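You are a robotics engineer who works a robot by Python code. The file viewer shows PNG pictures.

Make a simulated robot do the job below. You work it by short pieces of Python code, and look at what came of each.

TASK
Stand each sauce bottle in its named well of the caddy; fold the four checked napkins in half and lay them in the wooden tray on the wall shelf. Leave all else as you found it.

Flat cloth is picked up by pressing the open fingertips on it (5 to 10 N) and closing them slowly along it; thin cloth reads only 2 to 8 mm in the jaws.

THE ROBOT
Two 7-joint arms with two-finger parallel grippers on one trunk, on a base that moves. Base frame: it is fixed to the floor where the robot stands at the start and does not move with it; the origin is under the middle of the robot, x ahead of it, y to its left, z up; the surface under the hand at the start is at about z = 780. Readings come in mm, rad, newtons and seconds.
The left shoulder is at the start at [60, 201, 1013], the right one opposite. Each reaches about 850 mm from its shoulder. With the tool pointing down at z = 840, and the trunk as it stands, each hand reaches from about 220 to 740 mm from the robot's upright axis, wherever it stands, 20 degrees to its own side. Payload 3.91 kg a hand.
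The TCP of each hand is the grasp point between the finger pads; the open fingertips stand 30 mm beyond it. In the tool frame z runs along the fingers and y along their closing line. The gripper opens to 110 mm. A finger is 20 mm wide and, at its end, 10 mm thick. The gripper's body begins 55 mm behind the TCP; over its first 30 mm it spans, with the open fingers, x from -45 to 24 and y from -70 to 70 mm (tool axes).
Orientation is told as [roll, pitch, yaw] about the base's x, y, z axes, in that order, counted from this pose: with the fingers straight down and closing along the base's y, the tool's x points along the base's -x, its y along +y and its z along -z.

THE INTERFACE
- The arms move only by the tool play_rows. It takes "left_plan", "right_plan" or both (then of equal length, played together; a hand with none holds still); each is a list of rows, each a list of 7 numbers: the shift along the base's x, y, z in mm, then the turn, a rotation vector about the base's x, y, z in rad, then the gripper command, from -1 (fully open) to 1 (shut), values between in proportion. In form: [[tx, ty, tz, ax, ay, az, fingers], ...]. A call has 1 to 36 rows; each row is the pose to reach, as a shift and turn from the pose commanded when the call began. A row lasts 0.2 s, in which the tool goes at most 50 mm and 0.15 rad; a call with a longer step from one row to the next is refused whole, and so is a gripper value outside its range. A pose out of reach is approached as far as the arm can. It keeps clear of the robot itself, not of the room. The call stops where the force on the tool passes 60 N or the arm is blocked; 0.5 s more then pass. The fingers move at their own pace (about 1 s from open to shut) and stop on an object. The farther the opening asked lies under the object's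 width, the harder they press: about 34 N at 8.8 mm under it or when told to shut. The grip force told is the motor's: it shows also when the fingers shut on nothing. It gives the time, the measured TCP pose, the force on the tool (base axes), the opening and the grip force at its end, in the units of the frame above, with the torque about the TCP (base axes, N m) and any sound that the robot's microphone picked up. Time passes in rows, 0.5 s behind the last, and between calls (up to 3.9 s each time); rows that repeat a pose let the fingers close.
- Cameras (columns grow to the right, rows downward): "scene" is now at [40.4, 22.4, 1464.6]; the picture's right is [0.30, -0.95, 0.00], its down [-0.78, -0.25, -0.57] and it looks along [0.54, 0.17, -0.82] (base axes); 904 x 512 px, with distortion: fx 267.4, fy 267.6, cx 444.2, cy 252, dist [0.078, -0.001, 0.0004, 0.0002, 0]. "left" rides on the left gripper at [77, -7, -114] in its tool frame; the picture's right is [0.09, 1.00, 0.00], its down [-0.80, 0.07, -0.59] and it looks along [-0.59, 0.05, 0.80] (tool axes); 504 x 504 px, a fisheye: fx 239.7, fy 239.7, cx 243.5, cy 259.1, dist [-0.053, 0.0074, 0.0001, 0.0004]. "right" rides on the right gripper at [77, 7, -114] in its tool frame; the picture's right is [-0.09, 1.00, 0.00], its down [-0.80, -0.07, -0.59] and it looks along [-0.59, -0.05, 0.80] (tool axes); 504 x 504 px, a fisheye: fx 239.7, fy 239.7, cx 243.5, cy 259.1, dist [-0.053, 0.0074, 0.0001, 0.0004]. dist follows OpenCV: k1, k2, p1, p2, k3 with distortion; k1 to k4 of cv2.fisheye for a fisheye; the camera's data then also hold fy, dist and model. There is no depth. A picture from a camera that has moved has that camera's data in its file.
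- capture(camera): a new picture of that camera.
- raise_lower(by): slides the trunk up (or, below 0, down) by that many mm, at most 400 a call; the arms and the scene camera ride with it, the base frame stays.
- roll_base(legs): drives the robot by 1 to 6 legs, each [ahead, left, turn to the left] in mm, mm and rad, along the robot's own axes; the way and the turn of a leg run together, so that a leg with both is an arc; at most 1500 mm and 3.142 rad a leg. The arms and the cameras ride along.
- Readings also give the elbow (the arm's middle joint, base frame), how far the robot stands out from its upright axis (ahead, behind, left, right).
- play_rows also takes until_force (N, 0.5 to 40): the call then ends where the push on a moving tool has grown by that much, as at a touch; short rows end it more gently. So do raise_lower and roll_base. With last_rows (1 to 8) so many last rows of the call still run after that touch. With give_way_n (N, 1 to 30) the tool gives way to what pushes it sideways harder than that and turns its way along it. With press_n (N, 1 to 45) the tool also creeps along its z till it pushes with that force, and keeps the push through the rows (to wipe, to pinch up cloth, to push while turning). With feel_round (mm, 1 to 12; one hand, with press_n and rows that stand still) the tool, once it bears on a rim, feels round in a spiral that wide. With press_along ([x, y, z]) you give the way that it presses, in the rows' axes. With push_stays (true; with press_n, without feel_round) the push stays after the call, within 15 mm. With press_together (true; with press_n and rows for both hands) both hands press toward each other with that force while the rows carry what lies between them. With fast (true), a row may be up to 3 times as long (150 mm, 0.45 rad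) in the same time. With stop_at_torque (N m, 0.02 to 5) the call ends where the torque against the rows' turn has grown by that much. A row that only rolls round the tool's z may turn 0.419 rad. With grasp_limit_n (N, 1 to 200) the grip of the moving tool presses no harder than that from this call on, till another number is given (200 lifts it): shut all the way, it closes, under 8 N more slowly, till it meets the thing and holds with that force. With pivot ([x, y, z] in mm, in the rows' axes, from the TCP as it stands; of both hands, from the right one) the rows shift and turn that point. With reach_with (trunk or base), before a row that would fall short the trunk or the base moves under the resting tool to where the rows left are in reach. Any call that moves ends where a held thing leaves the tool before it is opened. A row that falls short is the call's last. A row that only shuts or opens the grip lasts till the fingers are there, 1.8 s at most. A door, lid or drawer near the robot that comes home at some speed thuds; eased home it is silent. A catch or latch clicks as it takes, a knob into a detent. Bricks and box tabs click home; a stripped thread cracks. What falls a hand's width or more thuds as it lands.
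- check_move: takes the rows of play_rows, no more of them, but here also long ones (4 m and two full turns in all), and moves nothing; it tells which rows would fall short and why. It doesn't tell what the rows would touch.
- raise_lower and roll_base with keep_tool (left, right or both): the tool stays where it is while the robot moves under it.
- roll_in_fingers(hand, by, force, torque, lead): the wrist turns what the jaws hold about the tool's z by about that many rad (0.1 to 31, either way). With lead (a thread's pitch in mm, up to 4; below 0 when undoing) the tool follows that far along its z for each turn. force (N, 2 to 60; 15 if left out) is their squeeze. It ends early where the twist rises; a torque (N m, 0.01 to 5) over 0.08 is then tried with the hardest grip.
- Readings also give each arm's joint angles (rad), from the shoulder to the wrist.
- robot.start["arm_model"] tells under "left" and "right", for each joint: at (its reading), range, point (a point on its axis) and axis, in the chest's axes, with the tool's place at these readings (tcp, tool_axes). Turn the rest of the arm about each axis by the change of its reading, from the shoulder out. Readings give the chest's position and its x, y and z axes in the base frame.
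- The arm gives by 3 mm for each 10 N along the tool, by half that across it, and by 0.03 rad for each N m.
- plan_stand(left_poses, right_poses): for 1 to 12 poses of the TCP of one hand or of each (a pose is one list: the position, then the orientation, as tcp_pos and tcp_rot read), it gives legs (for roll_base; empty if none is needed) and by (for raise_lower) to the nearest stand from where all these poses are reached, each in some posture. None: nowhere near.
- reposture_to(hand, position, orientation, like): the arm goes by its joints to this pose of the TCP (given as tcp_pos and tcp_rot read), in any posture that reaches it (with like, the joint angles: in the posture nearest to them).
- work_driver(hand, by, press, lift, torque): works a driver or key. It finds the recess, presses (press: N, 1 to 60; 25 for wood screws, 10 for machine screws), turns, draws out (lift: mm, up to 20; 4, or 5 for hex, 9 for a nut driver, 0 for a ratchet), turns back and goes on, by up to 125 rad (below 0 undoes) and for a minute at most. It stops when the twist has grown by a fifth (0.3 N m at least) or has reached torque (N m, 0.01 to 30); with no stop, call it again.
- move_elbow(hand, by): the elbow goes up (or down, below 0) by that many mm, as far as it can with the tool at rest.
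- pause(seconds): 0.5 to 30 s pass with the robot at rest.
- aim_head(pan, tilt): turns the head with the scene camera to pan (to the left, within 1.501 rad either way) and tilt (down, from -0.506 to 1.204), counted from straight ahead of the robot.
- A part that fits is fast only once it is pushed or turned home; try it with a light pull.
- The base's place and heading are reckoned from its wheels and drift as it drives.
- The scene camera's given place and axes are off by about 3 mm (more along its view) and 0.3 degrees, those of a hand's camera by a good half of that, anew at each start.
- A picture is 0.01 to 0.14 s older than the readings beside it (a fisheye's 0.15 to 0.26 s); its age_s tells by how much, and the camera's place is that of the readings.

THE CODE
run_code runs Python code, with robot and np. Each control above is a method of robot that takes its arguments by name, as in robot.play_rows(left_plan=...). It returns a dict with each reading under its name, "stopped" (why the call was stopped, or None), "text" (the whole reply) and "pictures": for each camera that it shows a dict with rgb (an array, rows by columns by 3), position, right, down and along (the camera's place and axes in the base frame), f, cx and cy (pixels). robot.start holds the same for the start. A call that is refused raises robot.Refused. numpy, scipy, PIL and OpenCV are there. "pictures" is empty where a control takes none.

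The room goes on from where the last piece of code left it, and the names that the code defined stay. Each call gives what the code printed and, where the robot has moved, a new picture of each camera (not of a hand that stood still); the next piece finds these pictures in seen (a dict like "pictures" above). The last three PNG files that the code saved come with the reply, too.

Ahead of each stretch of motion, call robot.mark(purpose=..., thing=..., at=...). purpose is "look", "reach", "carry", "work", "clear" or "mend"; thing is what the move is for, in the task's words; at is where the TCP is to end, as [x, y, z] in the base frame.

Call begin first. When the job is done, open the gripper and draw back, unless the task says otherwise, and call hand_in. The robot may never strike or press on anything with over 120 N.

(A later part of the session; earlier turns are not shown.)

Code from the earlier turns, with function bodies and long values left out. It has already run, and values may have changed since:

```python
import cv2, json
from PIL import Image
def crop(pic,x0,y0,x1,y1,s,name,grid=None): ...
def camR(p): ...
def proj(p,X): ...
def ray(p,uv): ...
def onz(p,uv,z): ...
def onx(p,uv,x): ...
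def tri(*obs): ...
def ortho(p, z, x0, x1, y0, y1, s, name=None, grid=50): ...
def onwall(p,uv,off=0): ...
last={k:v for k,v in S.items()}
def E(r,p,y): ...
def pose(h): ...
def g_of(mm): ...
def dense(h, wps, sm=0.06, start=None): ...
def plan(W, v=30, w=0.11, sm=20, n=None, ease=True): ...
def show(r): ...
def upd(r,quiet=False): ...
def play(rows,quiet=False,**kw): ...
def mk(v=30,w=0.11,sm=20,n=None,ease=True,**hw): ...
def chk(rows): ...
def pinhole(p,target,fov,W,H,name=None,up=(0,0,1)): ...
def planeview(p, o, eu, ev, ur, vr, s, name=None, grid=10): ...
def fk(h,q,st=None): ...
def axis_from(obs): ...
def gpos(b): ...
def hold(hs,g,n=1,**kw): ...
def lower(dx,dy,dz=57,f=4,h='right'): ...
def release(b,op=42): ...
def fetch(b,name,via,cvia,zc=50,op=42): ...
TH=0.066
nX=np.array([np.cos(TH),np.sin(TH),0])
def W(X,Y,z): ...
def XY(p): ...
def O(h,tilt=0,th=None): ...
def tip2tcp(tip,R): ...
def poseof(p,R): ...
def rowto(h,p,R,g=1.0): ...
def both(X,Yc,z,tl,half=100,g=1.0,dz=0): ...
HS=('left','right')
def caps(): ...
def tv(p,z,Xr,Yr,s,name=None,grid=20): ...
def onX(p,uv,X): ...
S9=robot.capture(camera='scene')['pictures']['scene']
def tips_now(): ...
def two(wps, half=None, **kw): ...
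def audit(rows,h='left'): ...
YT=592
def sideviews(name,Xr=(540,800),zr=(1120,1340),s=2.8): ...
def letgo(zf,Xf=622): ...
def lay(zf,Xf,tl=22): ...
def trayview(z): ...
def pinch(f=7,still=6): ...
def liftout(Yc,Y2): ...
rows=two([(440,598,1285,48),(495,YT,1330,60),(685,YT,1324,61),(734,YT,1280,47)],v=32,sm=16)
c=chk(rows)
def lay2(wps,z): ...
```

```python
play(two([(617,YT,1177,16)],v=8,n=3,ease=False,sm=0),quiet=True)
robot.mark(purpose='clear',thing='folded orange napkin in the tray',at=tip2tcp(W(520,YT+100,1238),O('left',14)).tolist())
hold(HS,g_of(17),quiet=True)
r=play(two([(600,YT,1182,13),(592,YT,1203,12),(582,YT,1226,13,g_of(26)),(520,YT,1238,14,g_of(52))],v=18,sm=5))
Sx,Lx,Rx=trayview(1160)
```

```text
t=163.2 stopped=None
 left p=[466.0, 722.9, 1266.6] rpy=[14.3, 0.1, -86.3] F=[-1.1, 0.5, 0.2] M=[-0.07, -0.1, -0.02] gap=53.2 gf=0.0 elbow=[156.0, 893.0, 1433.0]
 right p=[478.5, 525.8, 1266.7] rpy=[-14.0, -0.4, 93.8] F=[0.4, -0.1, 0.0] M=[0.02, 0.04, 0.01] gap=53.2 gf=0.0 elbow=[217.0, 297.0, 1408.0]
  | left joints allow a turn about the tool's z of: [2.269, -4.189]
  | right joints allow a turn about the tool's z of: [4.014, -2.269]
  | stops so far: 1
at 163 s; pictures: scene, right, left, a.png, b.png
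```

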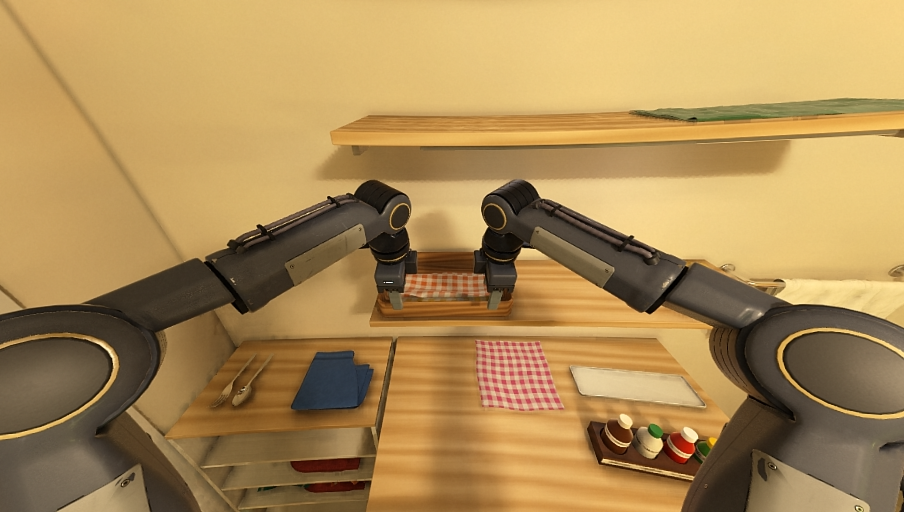

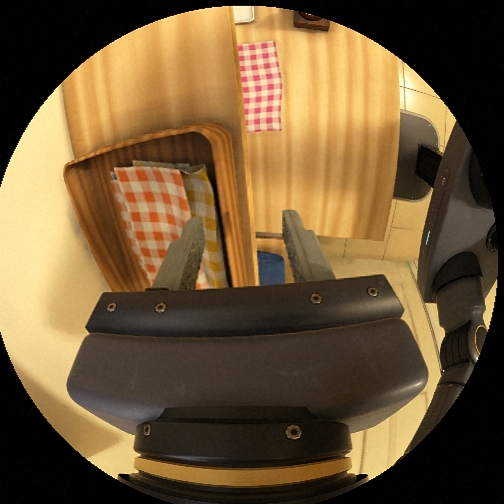

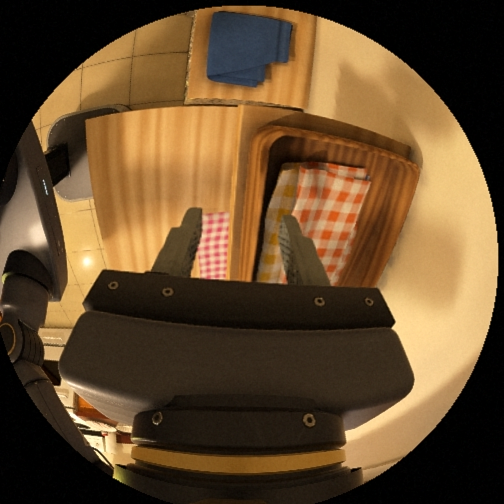

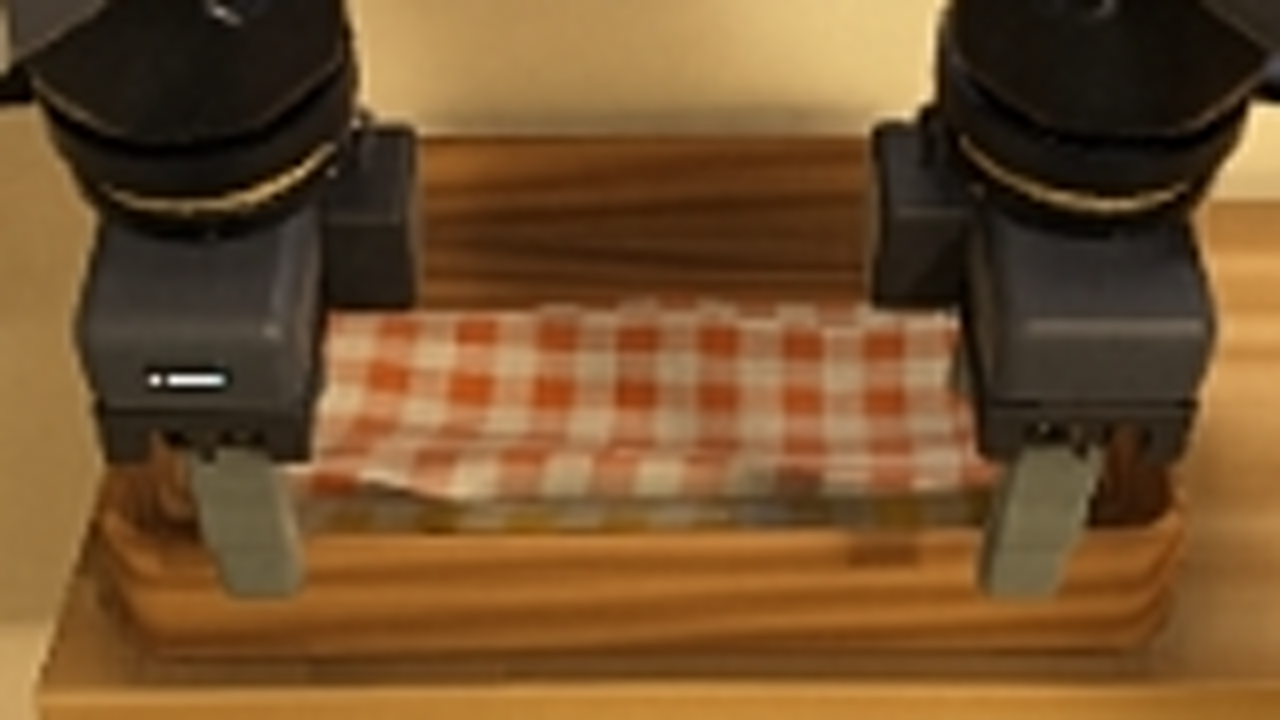

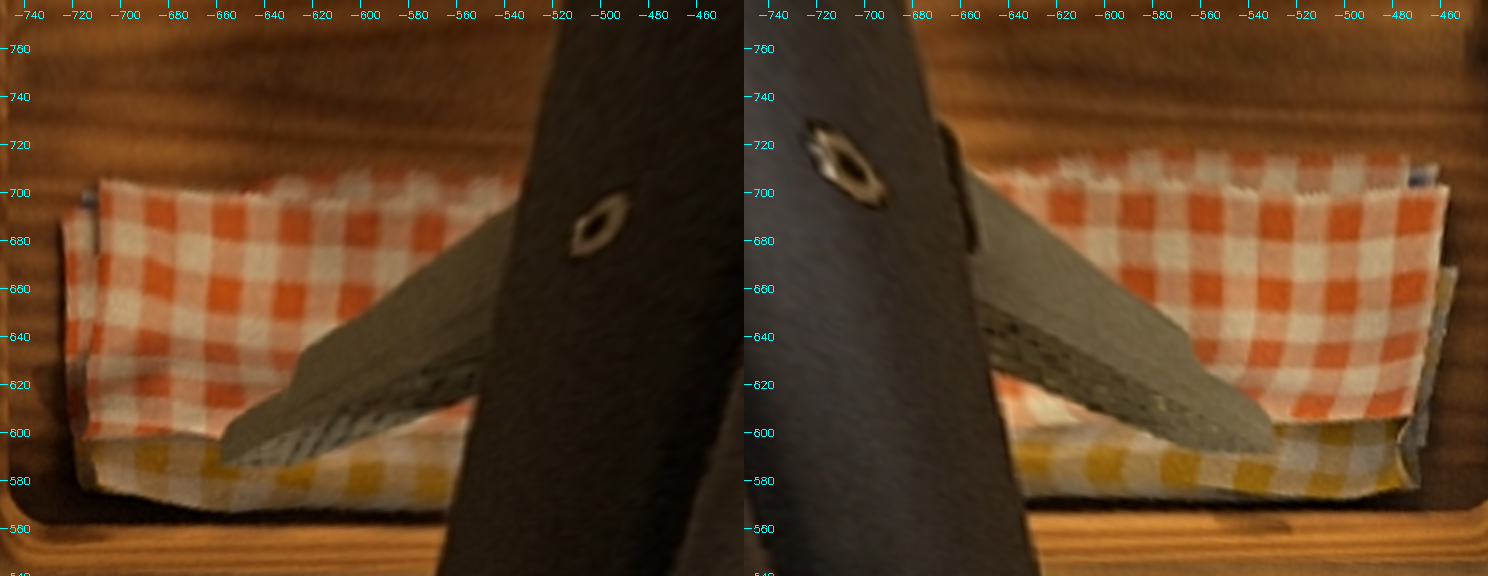

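```python
robot.mark(purpose='reach',thing='pink checked napkin',at=W(660,453,811).tolist())
rows=two([(435,603,1215,8),(425,625,1130,0),(425,628,1075,0)],half=99,v=34,sm=18)
c=chk(rows)
if 'every row is in reach' in c['text']:
    play(rows,quiet=True)
    r=upd(robot.roll_base(legs=[[0,-210,0]]));print(r['robot x, y, heading'],XY(r['robot x, y, heading']))
    Sx,Lx,Rx=caps()
    Image.fromarray(np.hstack([tv(Lx,782,(200,820),(120,620),1.5),tv(Rx,782,(200,820),(120,620),1.5)])).save('a.png')
    print(XY(last['left_tcp_pos']),XY(last['right_tcp_pos']))
```

```text
every row is in reach
t=167.4 stopped=None
 left p=[387.2, 547.4, 1105.4] rpy=[-0.2, -0.2, -86.2] F=[-0.2, 0.2, 0.1] M=[-0.03, 0.01, 0.01] gap=53.2 gf=0.1 elbow=[151.0, 718.0, 1428.0]
 right p=[400.5, 350.0, 1105.4] rpy=[-0.1, 0.1, 93.9] F=[0.0, 0.1, -0.1] M=[-0.02, 0.01, -0.01] gap=53.2 gf=0.0 elbow=[254.0, 84.0, 1386.0]
  | stops so far: 1
[-28.7, 388.0, 0.059] [ -3. 389.]
[422.5 520.7] [422.7 322.8]
at 167 s; pictures: scene, right, left, a.png
```

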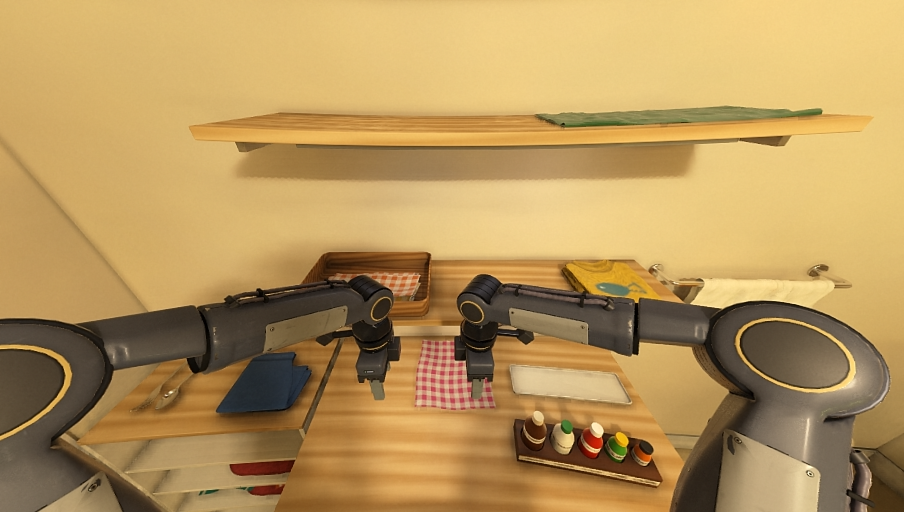

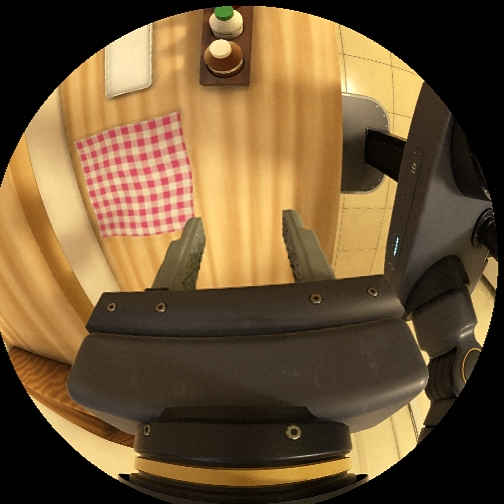

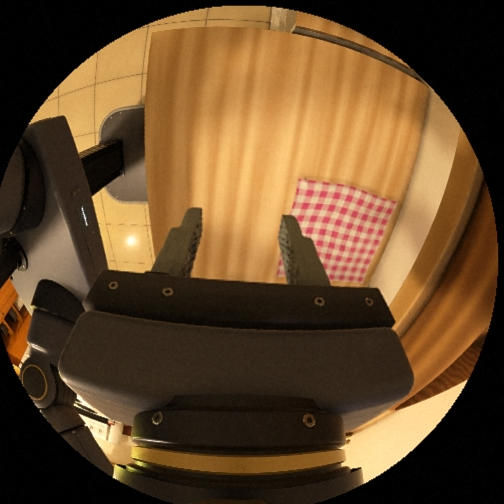

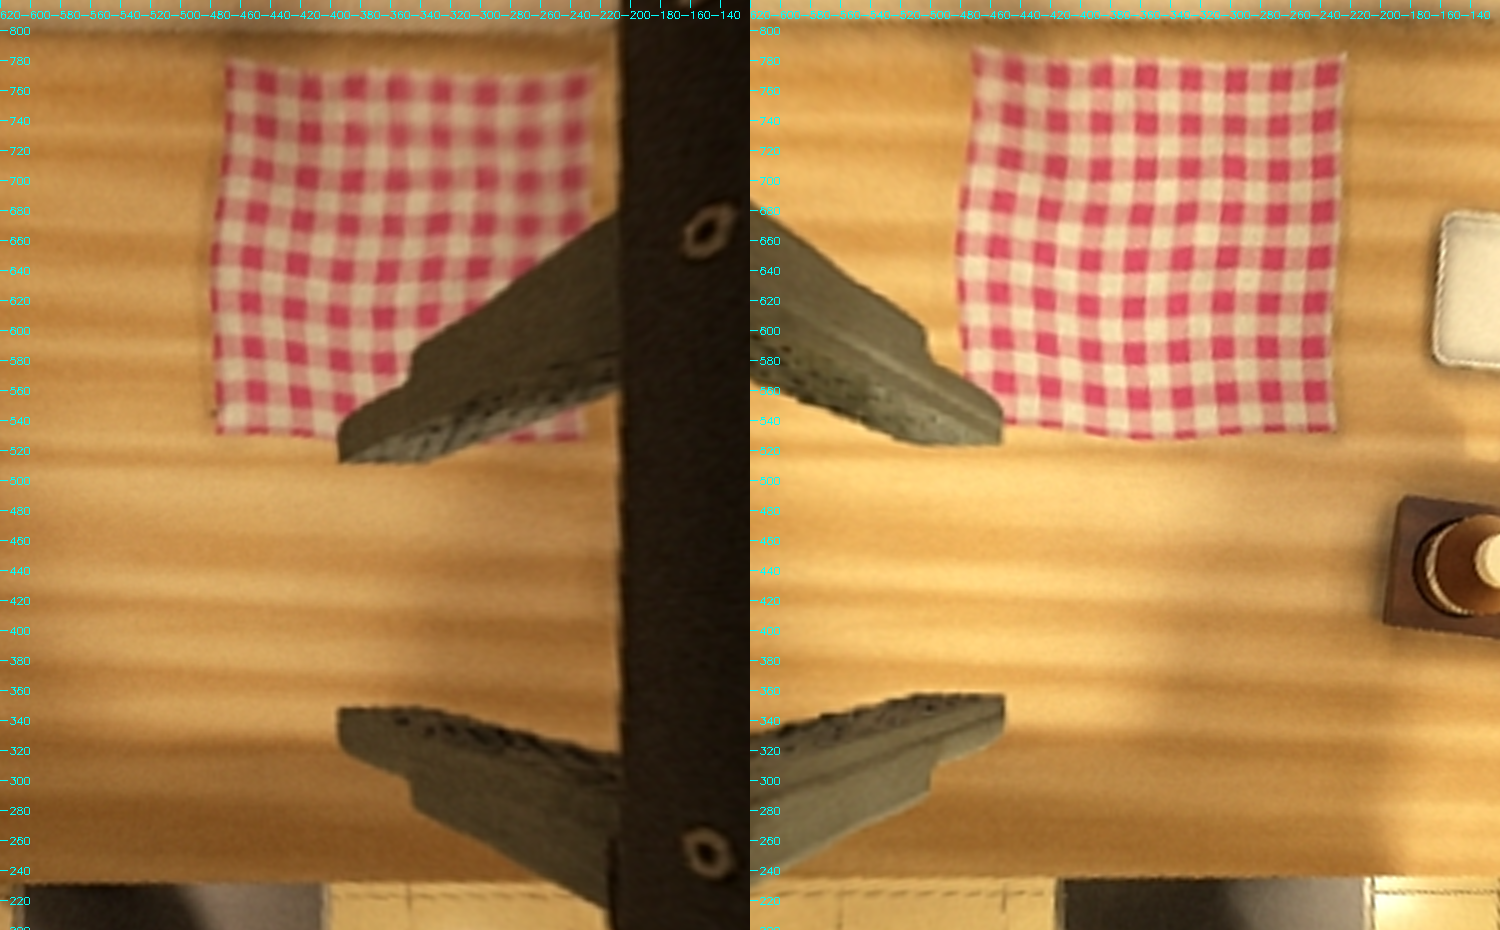

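```python
r=upd(robot.raise_lower(by=-254),quiet=True);print(r['chest position'],r['stopped'])
rows=two([(505,412,802,0),(595,362,793,0),(659,354,791,0)],half=100,v=26,sm=10)
c=chk(rows)
if 'every row is in reach' in c['text'] and r['stopped'] is None:
    r=play(rows)
    Sx,Lx,Rx=caps()
    Image.fromarray(np.hstack([tv(Lx,783,(510,800),(385,505),4,grid=10),tv(Rx,783,(510,800),(205,325),4,grid=10)])).save('a.png')
    print(XY(last['left_tcp_pos']),XY(last['right_tcp_pos']))
```

```text
[-26.7, 388.5, 889.3] None
every row is in reach
t=174.1 stopped=None
 left p=[628.5, 496.2, 820.3] rpy=[-0.2, -0.2, -86.2] F=[-0.1, 0.3, -0.1] M=[-0.06, 0.01, 0.01] gap=53.2 gf=0.1 elbow=[331.0, 597.0, 1021.0]
 right p=[640.8, 296.8, 820.0] rpy=[0.1, 0.1, 93.9] F=[0.1, 0.1, -0.1] M=[-0.02, 0.02, 0.0] gap=53.2 gf=0.0 elbow=[357.0, 163.0, 1015.0]
  | left joints allow a turn about the tool's z of: [1.745, -4.363]
  | right joints allow a turn about the tool's z of: [4.363, -1.745]
  | stops so far: 1
[659.9 453.7] [659.  253.9]
at 174 s; pictures: scene, right, left, a.png
```

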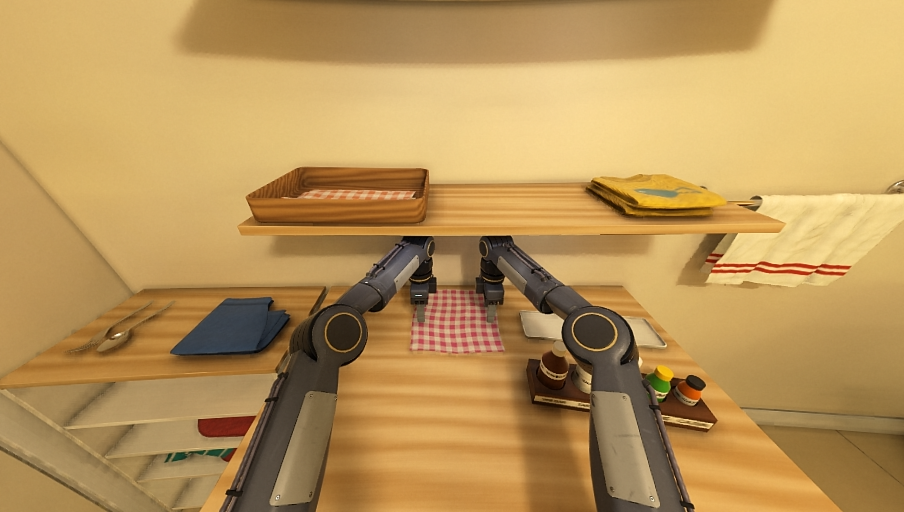

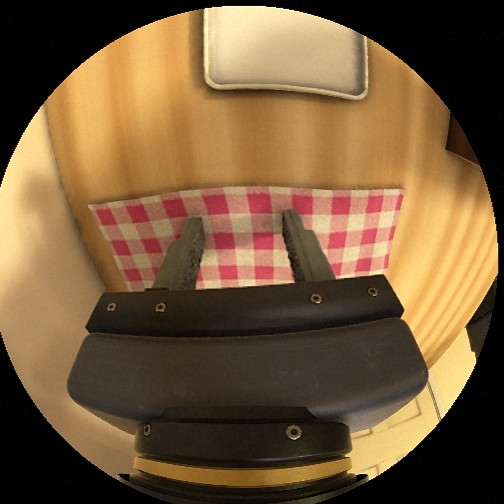

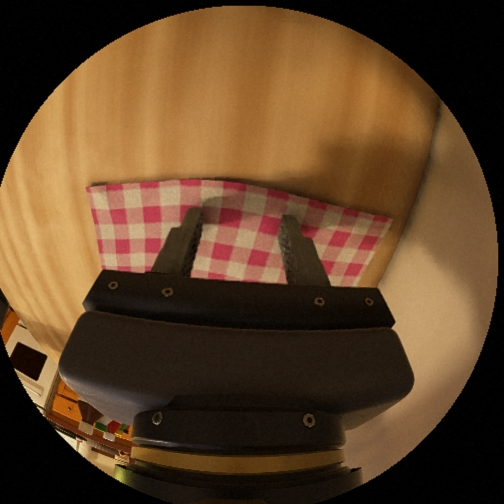

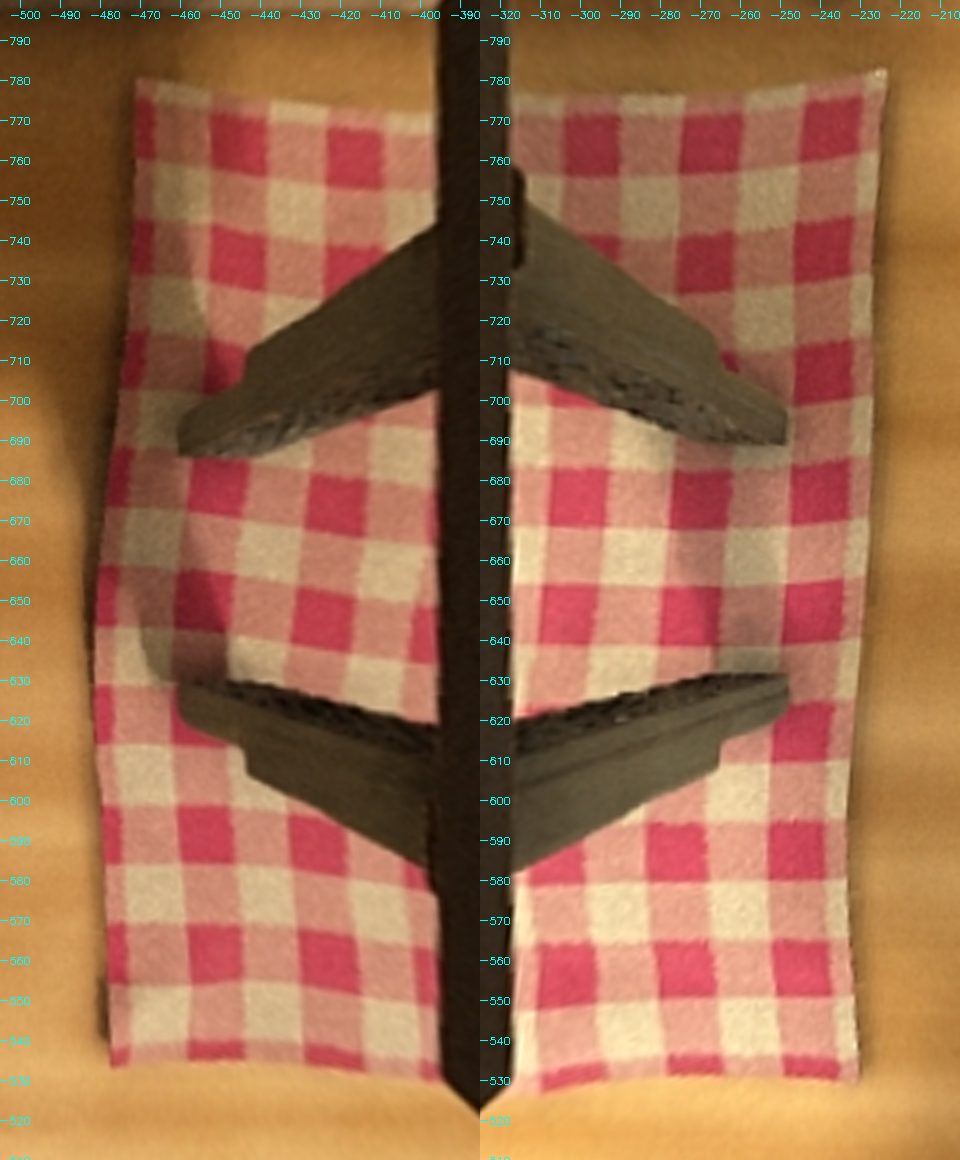

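```python
robot.mark(purpose='work',thing='pink checked napkin (pinch up its middle line)',at=W(659,454,811).tolist())
play(mk(n=2,ease=False,left=[(W(659,454,816),O('left',th=TH-0.03),None)],right=[(W(655.5,254,816),O('right',th=TH-0.03),None)]),quiet=True)
r=pinch()
Sx,Lx,Rx=caps()
Image.fromarray(np.hstack([tv(Lx,783,(510,800),(385,505),4,grid=10),tv(Rx,783,(510,800),(205,325),4,grid=10)])).save('a.png')
print(XY(last['left_tcp_pos']),XY(last['right_tcp_pos']))
```

```text
t=180.7 stopped=None
 left p=[627.0, 495.9, 811.5] rpy=[0.4, 0.1, -88.2] F=[0.3, -1.2, 6.9] M=[-0.07, 0.01, -0.01] gap=2.1 gf=27.8 elbow=[330.0, 602.0, 1022.0]
 right p=[637.3, 297.7, 811.5] rpy=[-0.2, 0.0, 92.1] F=[-0.1, 1.6, 8.1] M=[-0.04, 0.05, 0.04] gap=2.1 gf=22.8 elbow=[356.0, 157.0, 1016.0]
  | left joints allow a turn about the tool's z of: [1.745, -4.363]
  | right joints allow a turn about the tool's z of: [4.363, -1.92]
  | stops so far: 1
[658.3 453.5] [655.5 255. ]
at 181 s; pictures: scene, right, left, a.png
```

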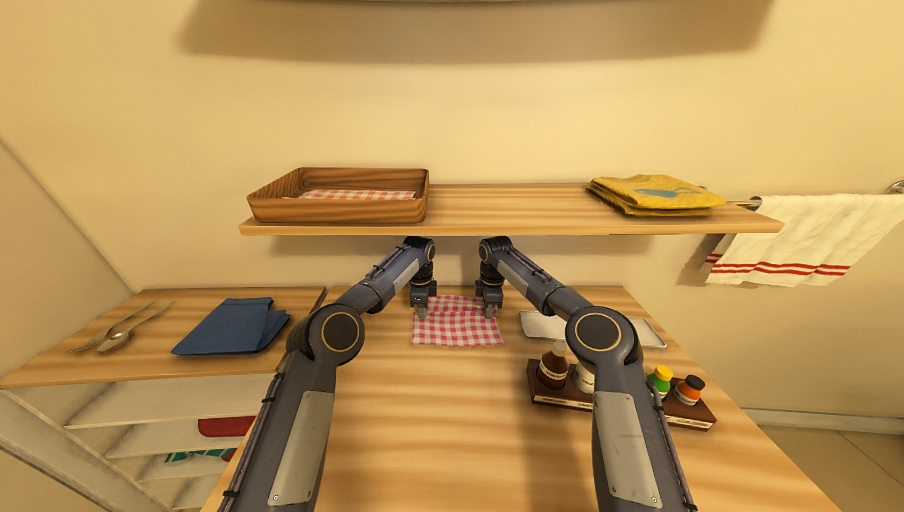

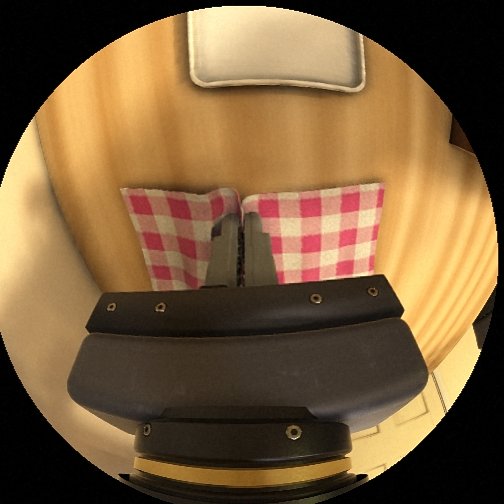

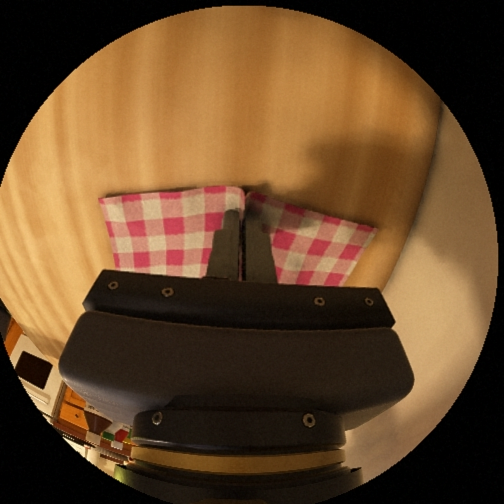

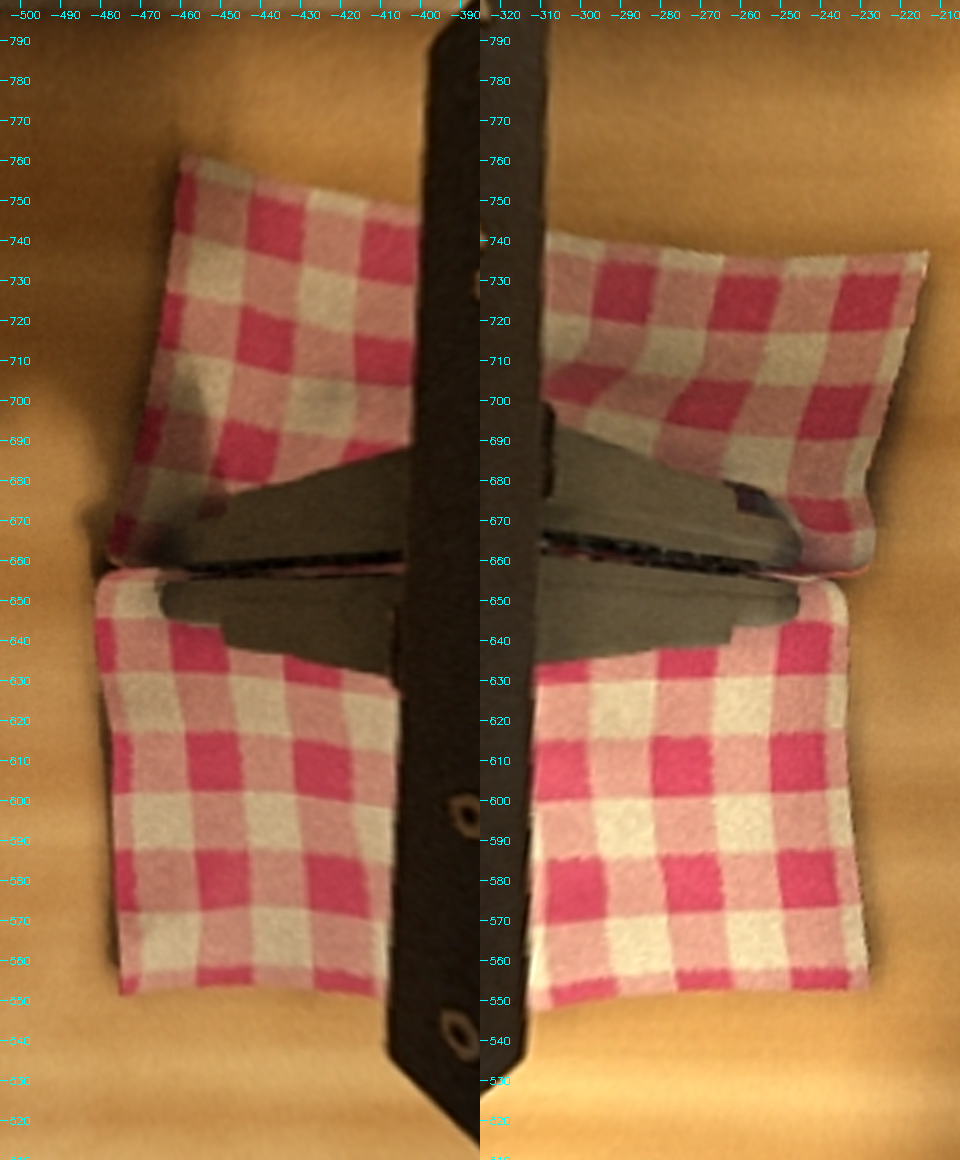

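```python
crop(Rx,170,170,310,295,8,'a.png');crop(Sx,400,275,520,355,10,'b.png')
```

```text
at 181 s; pictures: a.png, b.png
```

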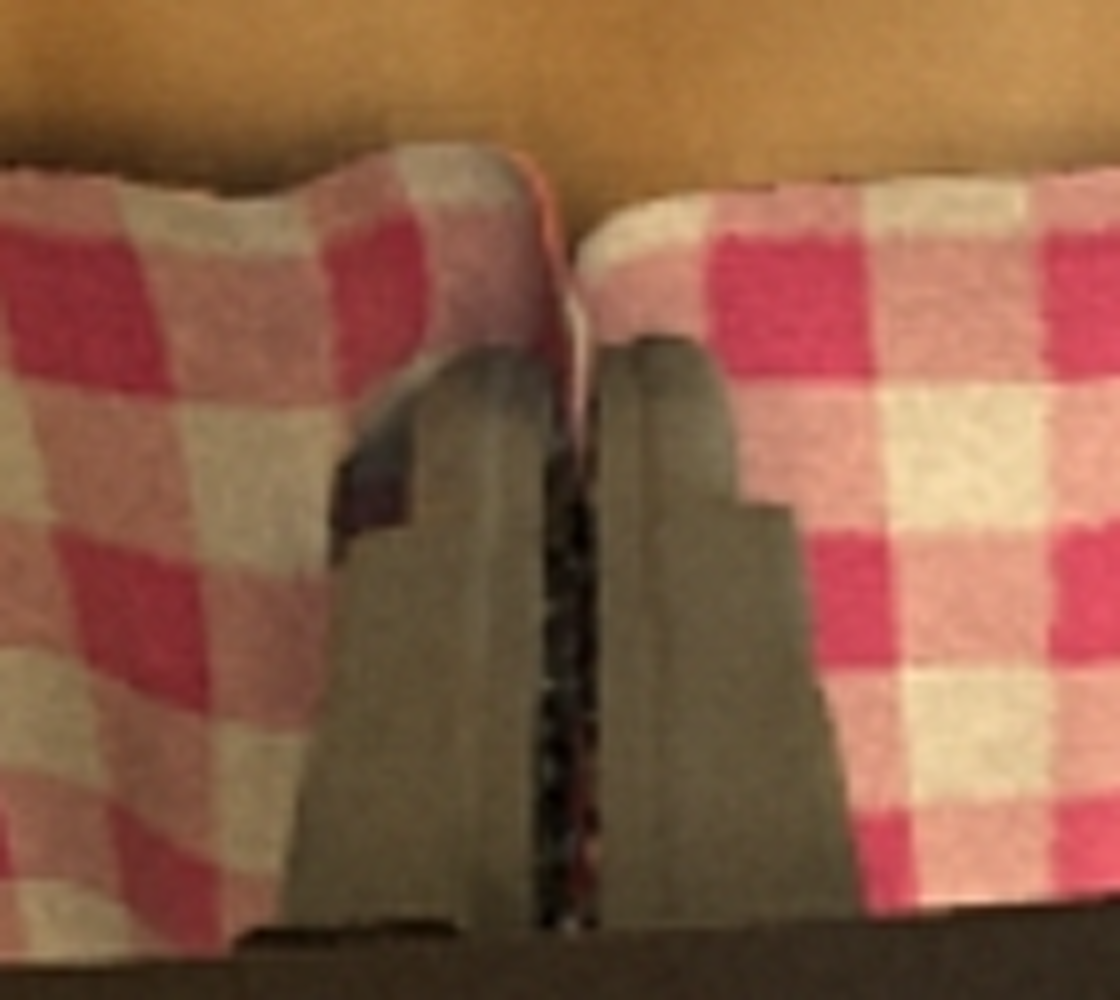

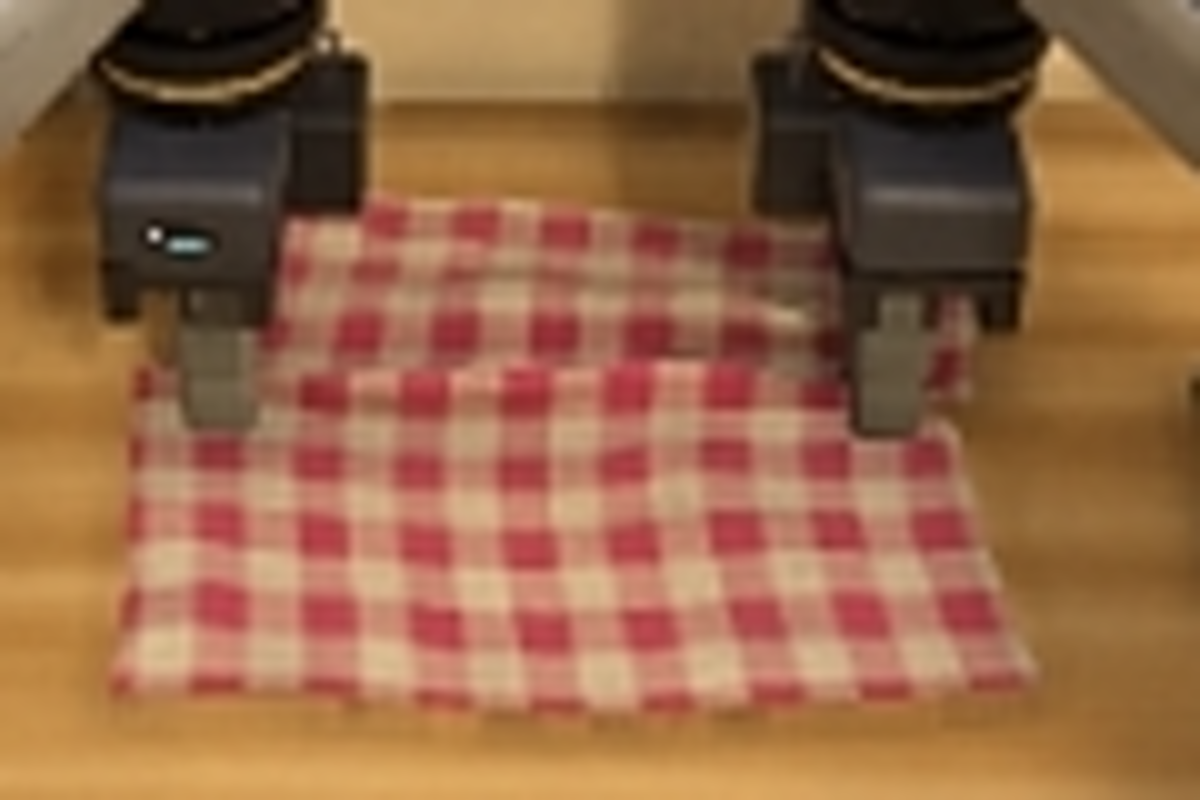

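```python
rows=liftout(354.2,400);c=chk(rows)
if 'every row is in reach' in c['text']:
    robot.mark(purpose='work',thing='pink checked napkin (lift it by the fold, so it folds in half)',at=tip2tcp(W(425,500,950),O('left',32)).tolist())
    r=play(rows)
    Sx,Lx,Rx=sideviews('a.png',Xr=(330,560),zr=(780,1000));crop(Sx,340,270,560,420,5,'b.png')
    Image.fromarray(np.hstack([cv2.resize(Lx['rgb'][130:290,160:290],None,fx=5,fy=5,interpolation=cv2.INTER_CUBIC),cv2.resize(Rx['rgb'][130:290,195:325],None,fx=5,fy=5,interpolation=cv2.INTER_CUBIC)])).save('c.png')
```

```text
every row is in reach
t=184.3 stopped=None
 left p=[375.3, 525.1, 972.2] rpy=[31.8, -0.3, -86.2] F=[-2.1, -0.4, 0.3] M=[-0.11, -0.2, -0.06] gap=2.1 gf=27.6 elbow=[24.0, 706.0, 1208.0]
 right p=[388.5, 327.3, 972.2] rpy=[-31.8, -0.3, 93.5] F=[0.2, 0.7, -0.1] M=[0.08, 0.03, 0.05] gap=2.1 gf=23.1 elbow=[96.0, 74.0, 1202.0]
  | left joints allow a turn about the tool's z of: [2.269, -3.665]
  | right joints allow a turn about the tool's z of: [3.491, -2.618]
  | stops so far: 1
at 184 s; pictures: scene, right, left, a.png, b.png, c.png
```

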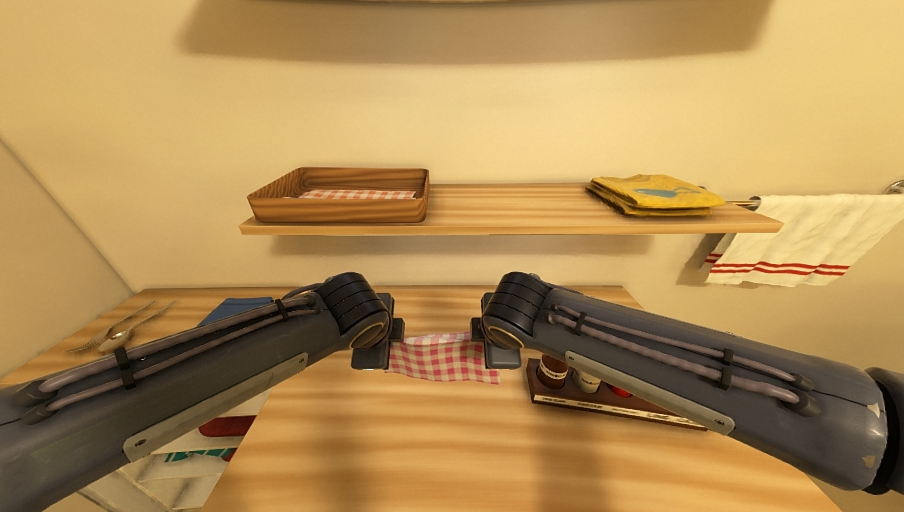

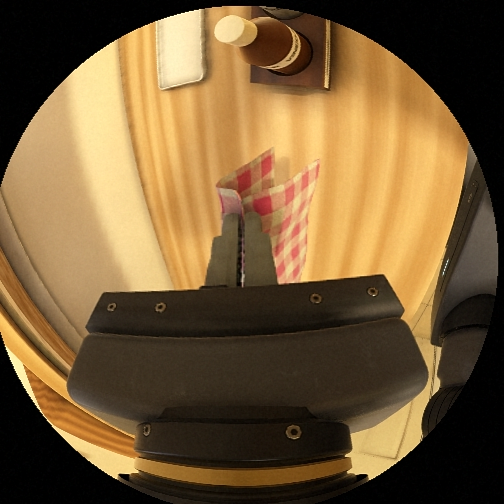

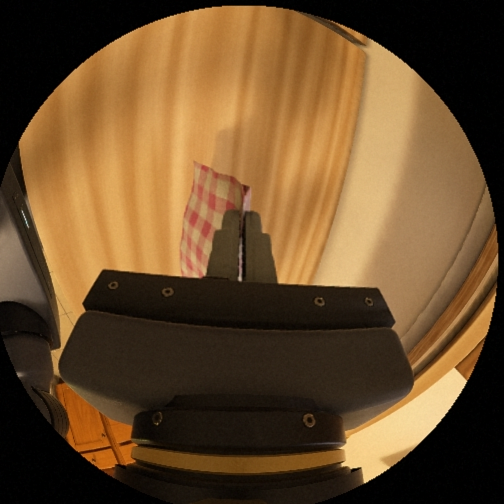

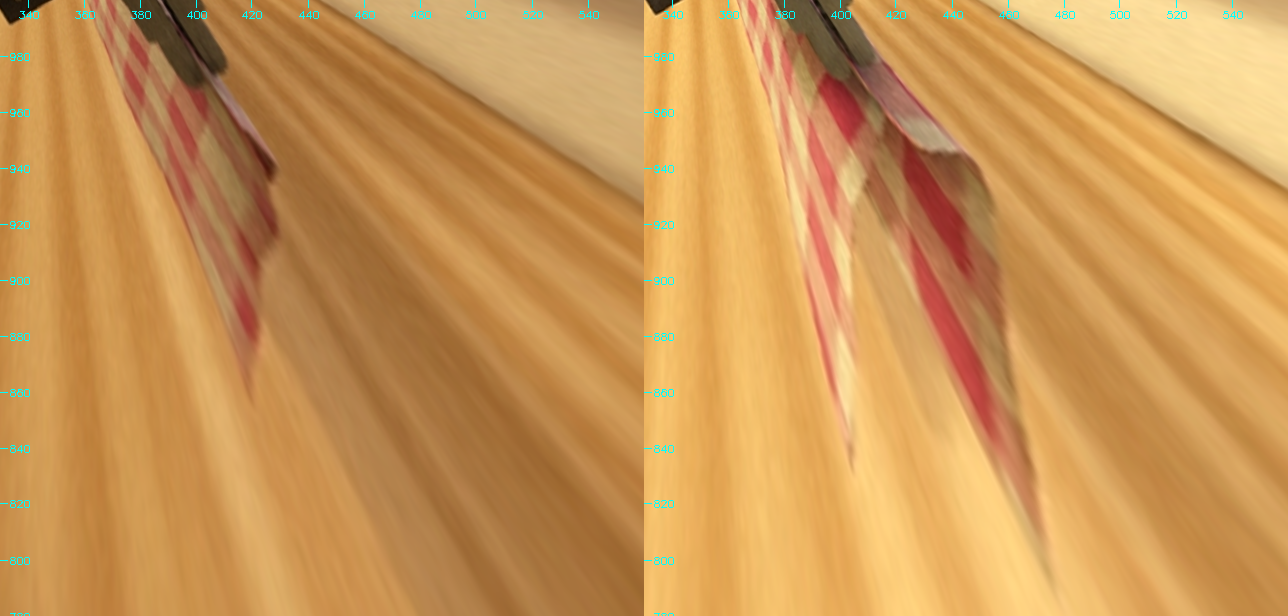

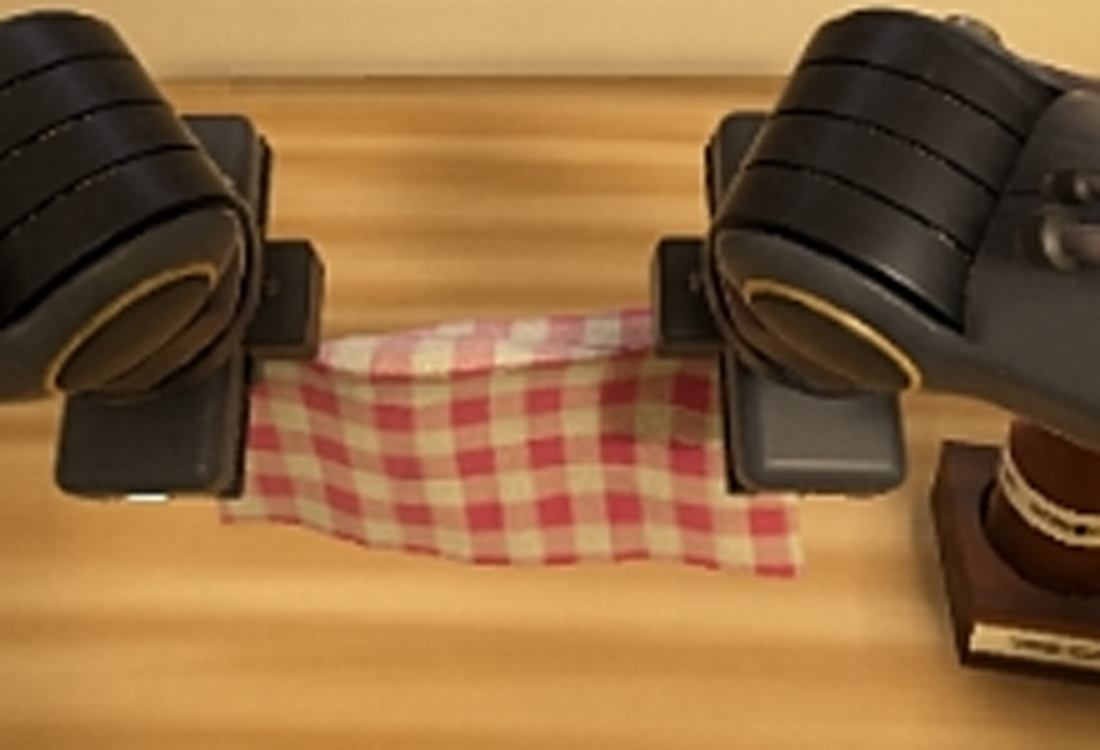

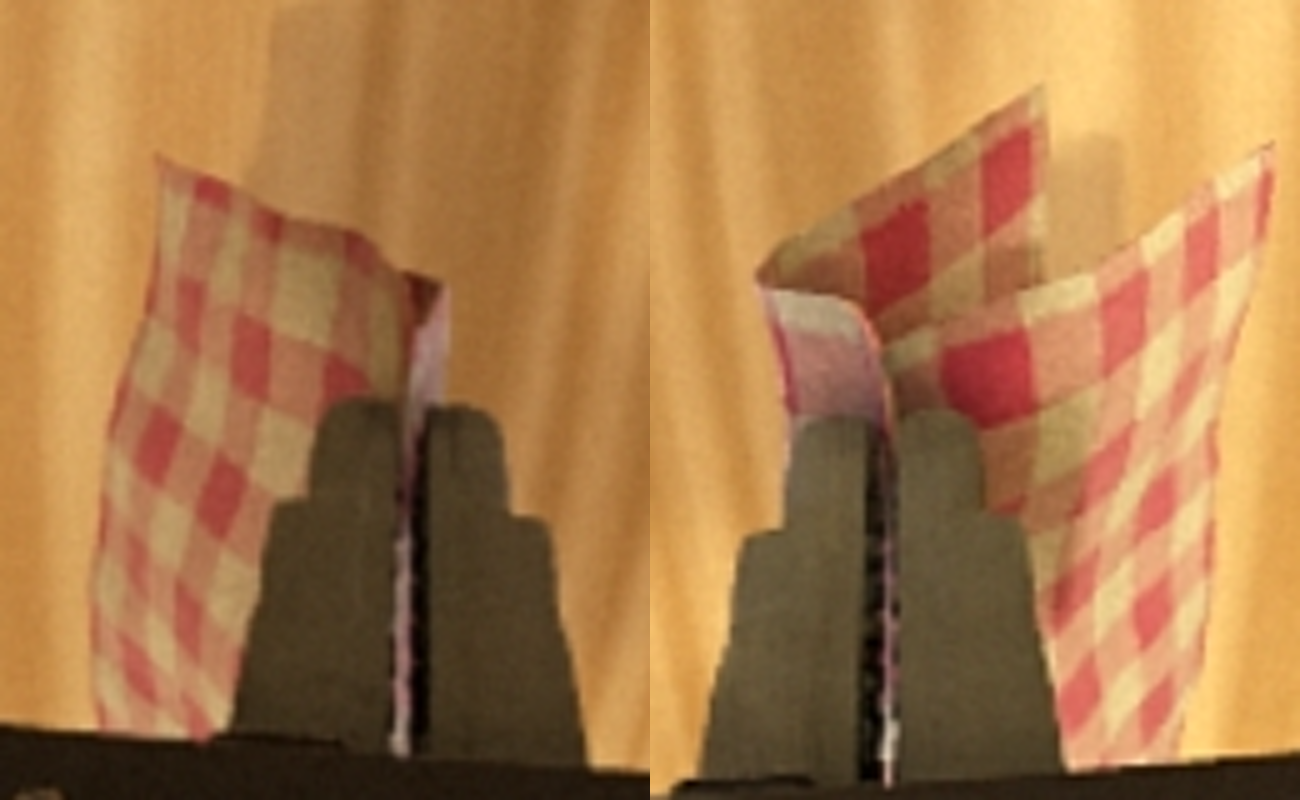

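```python
robot.mark(purpose='carry',thing='pink checked napkin',at=tip2tcp(W(636,YT+100,1185),O('left',20)).tolist())
upd(robot.raise_lower(by=254),quiet=True)
r=upd(robot.roll_base(legs=[[0,195,0]]));print(r['robot x, y, heading'],XY(r['robot x, y, heading']))
Sx,Lx,Rx=caps()
Image.fromarray(np.hstack([tv(S9,1196,(510,800),(400,790),1.9),tv(Sx,1196,(510,800),(400,790),1.9)])).save('a.png')
Image.fromarray(np.hstack([tv(Lx,1196,(510,800),(400,790),1.9),tv(Rx,1196,(510,800),(400,790),1.9)])).save('b.png')
print({h:XY(v) for h,v in tips_now().items()})
```

```text
t=189.9 stopped=None
 left p=[365.0, 714.0, 1226.1] rpy=[31.8, -0.1, -86.3] F=[-2.3, -0.1, 0.6] M=[-0.13, -0.21, -0.07] gap=2.1 gf=28.2 elbow=[16.0, 896.0, 1462.0]
 right p=[377.6, 516.6, 1225.9] rpy=[-31.8, -0.2, 93.4] F=[0.3, 0.6, -0.2] M=[0.07, 0.02, 0.04] gap=2.1 gf=22.3 elbow=[86.0, 261.9, 1456.0]
  | stops so far: 1
[-38.8, 581.5, 0.064] [ -0.4 582.8]
{'left': array([427.1, 688.3]), 'right': array([426.7, 490.6])}
at 190 s; pictures: scene, right, left, a.png, b.png
```

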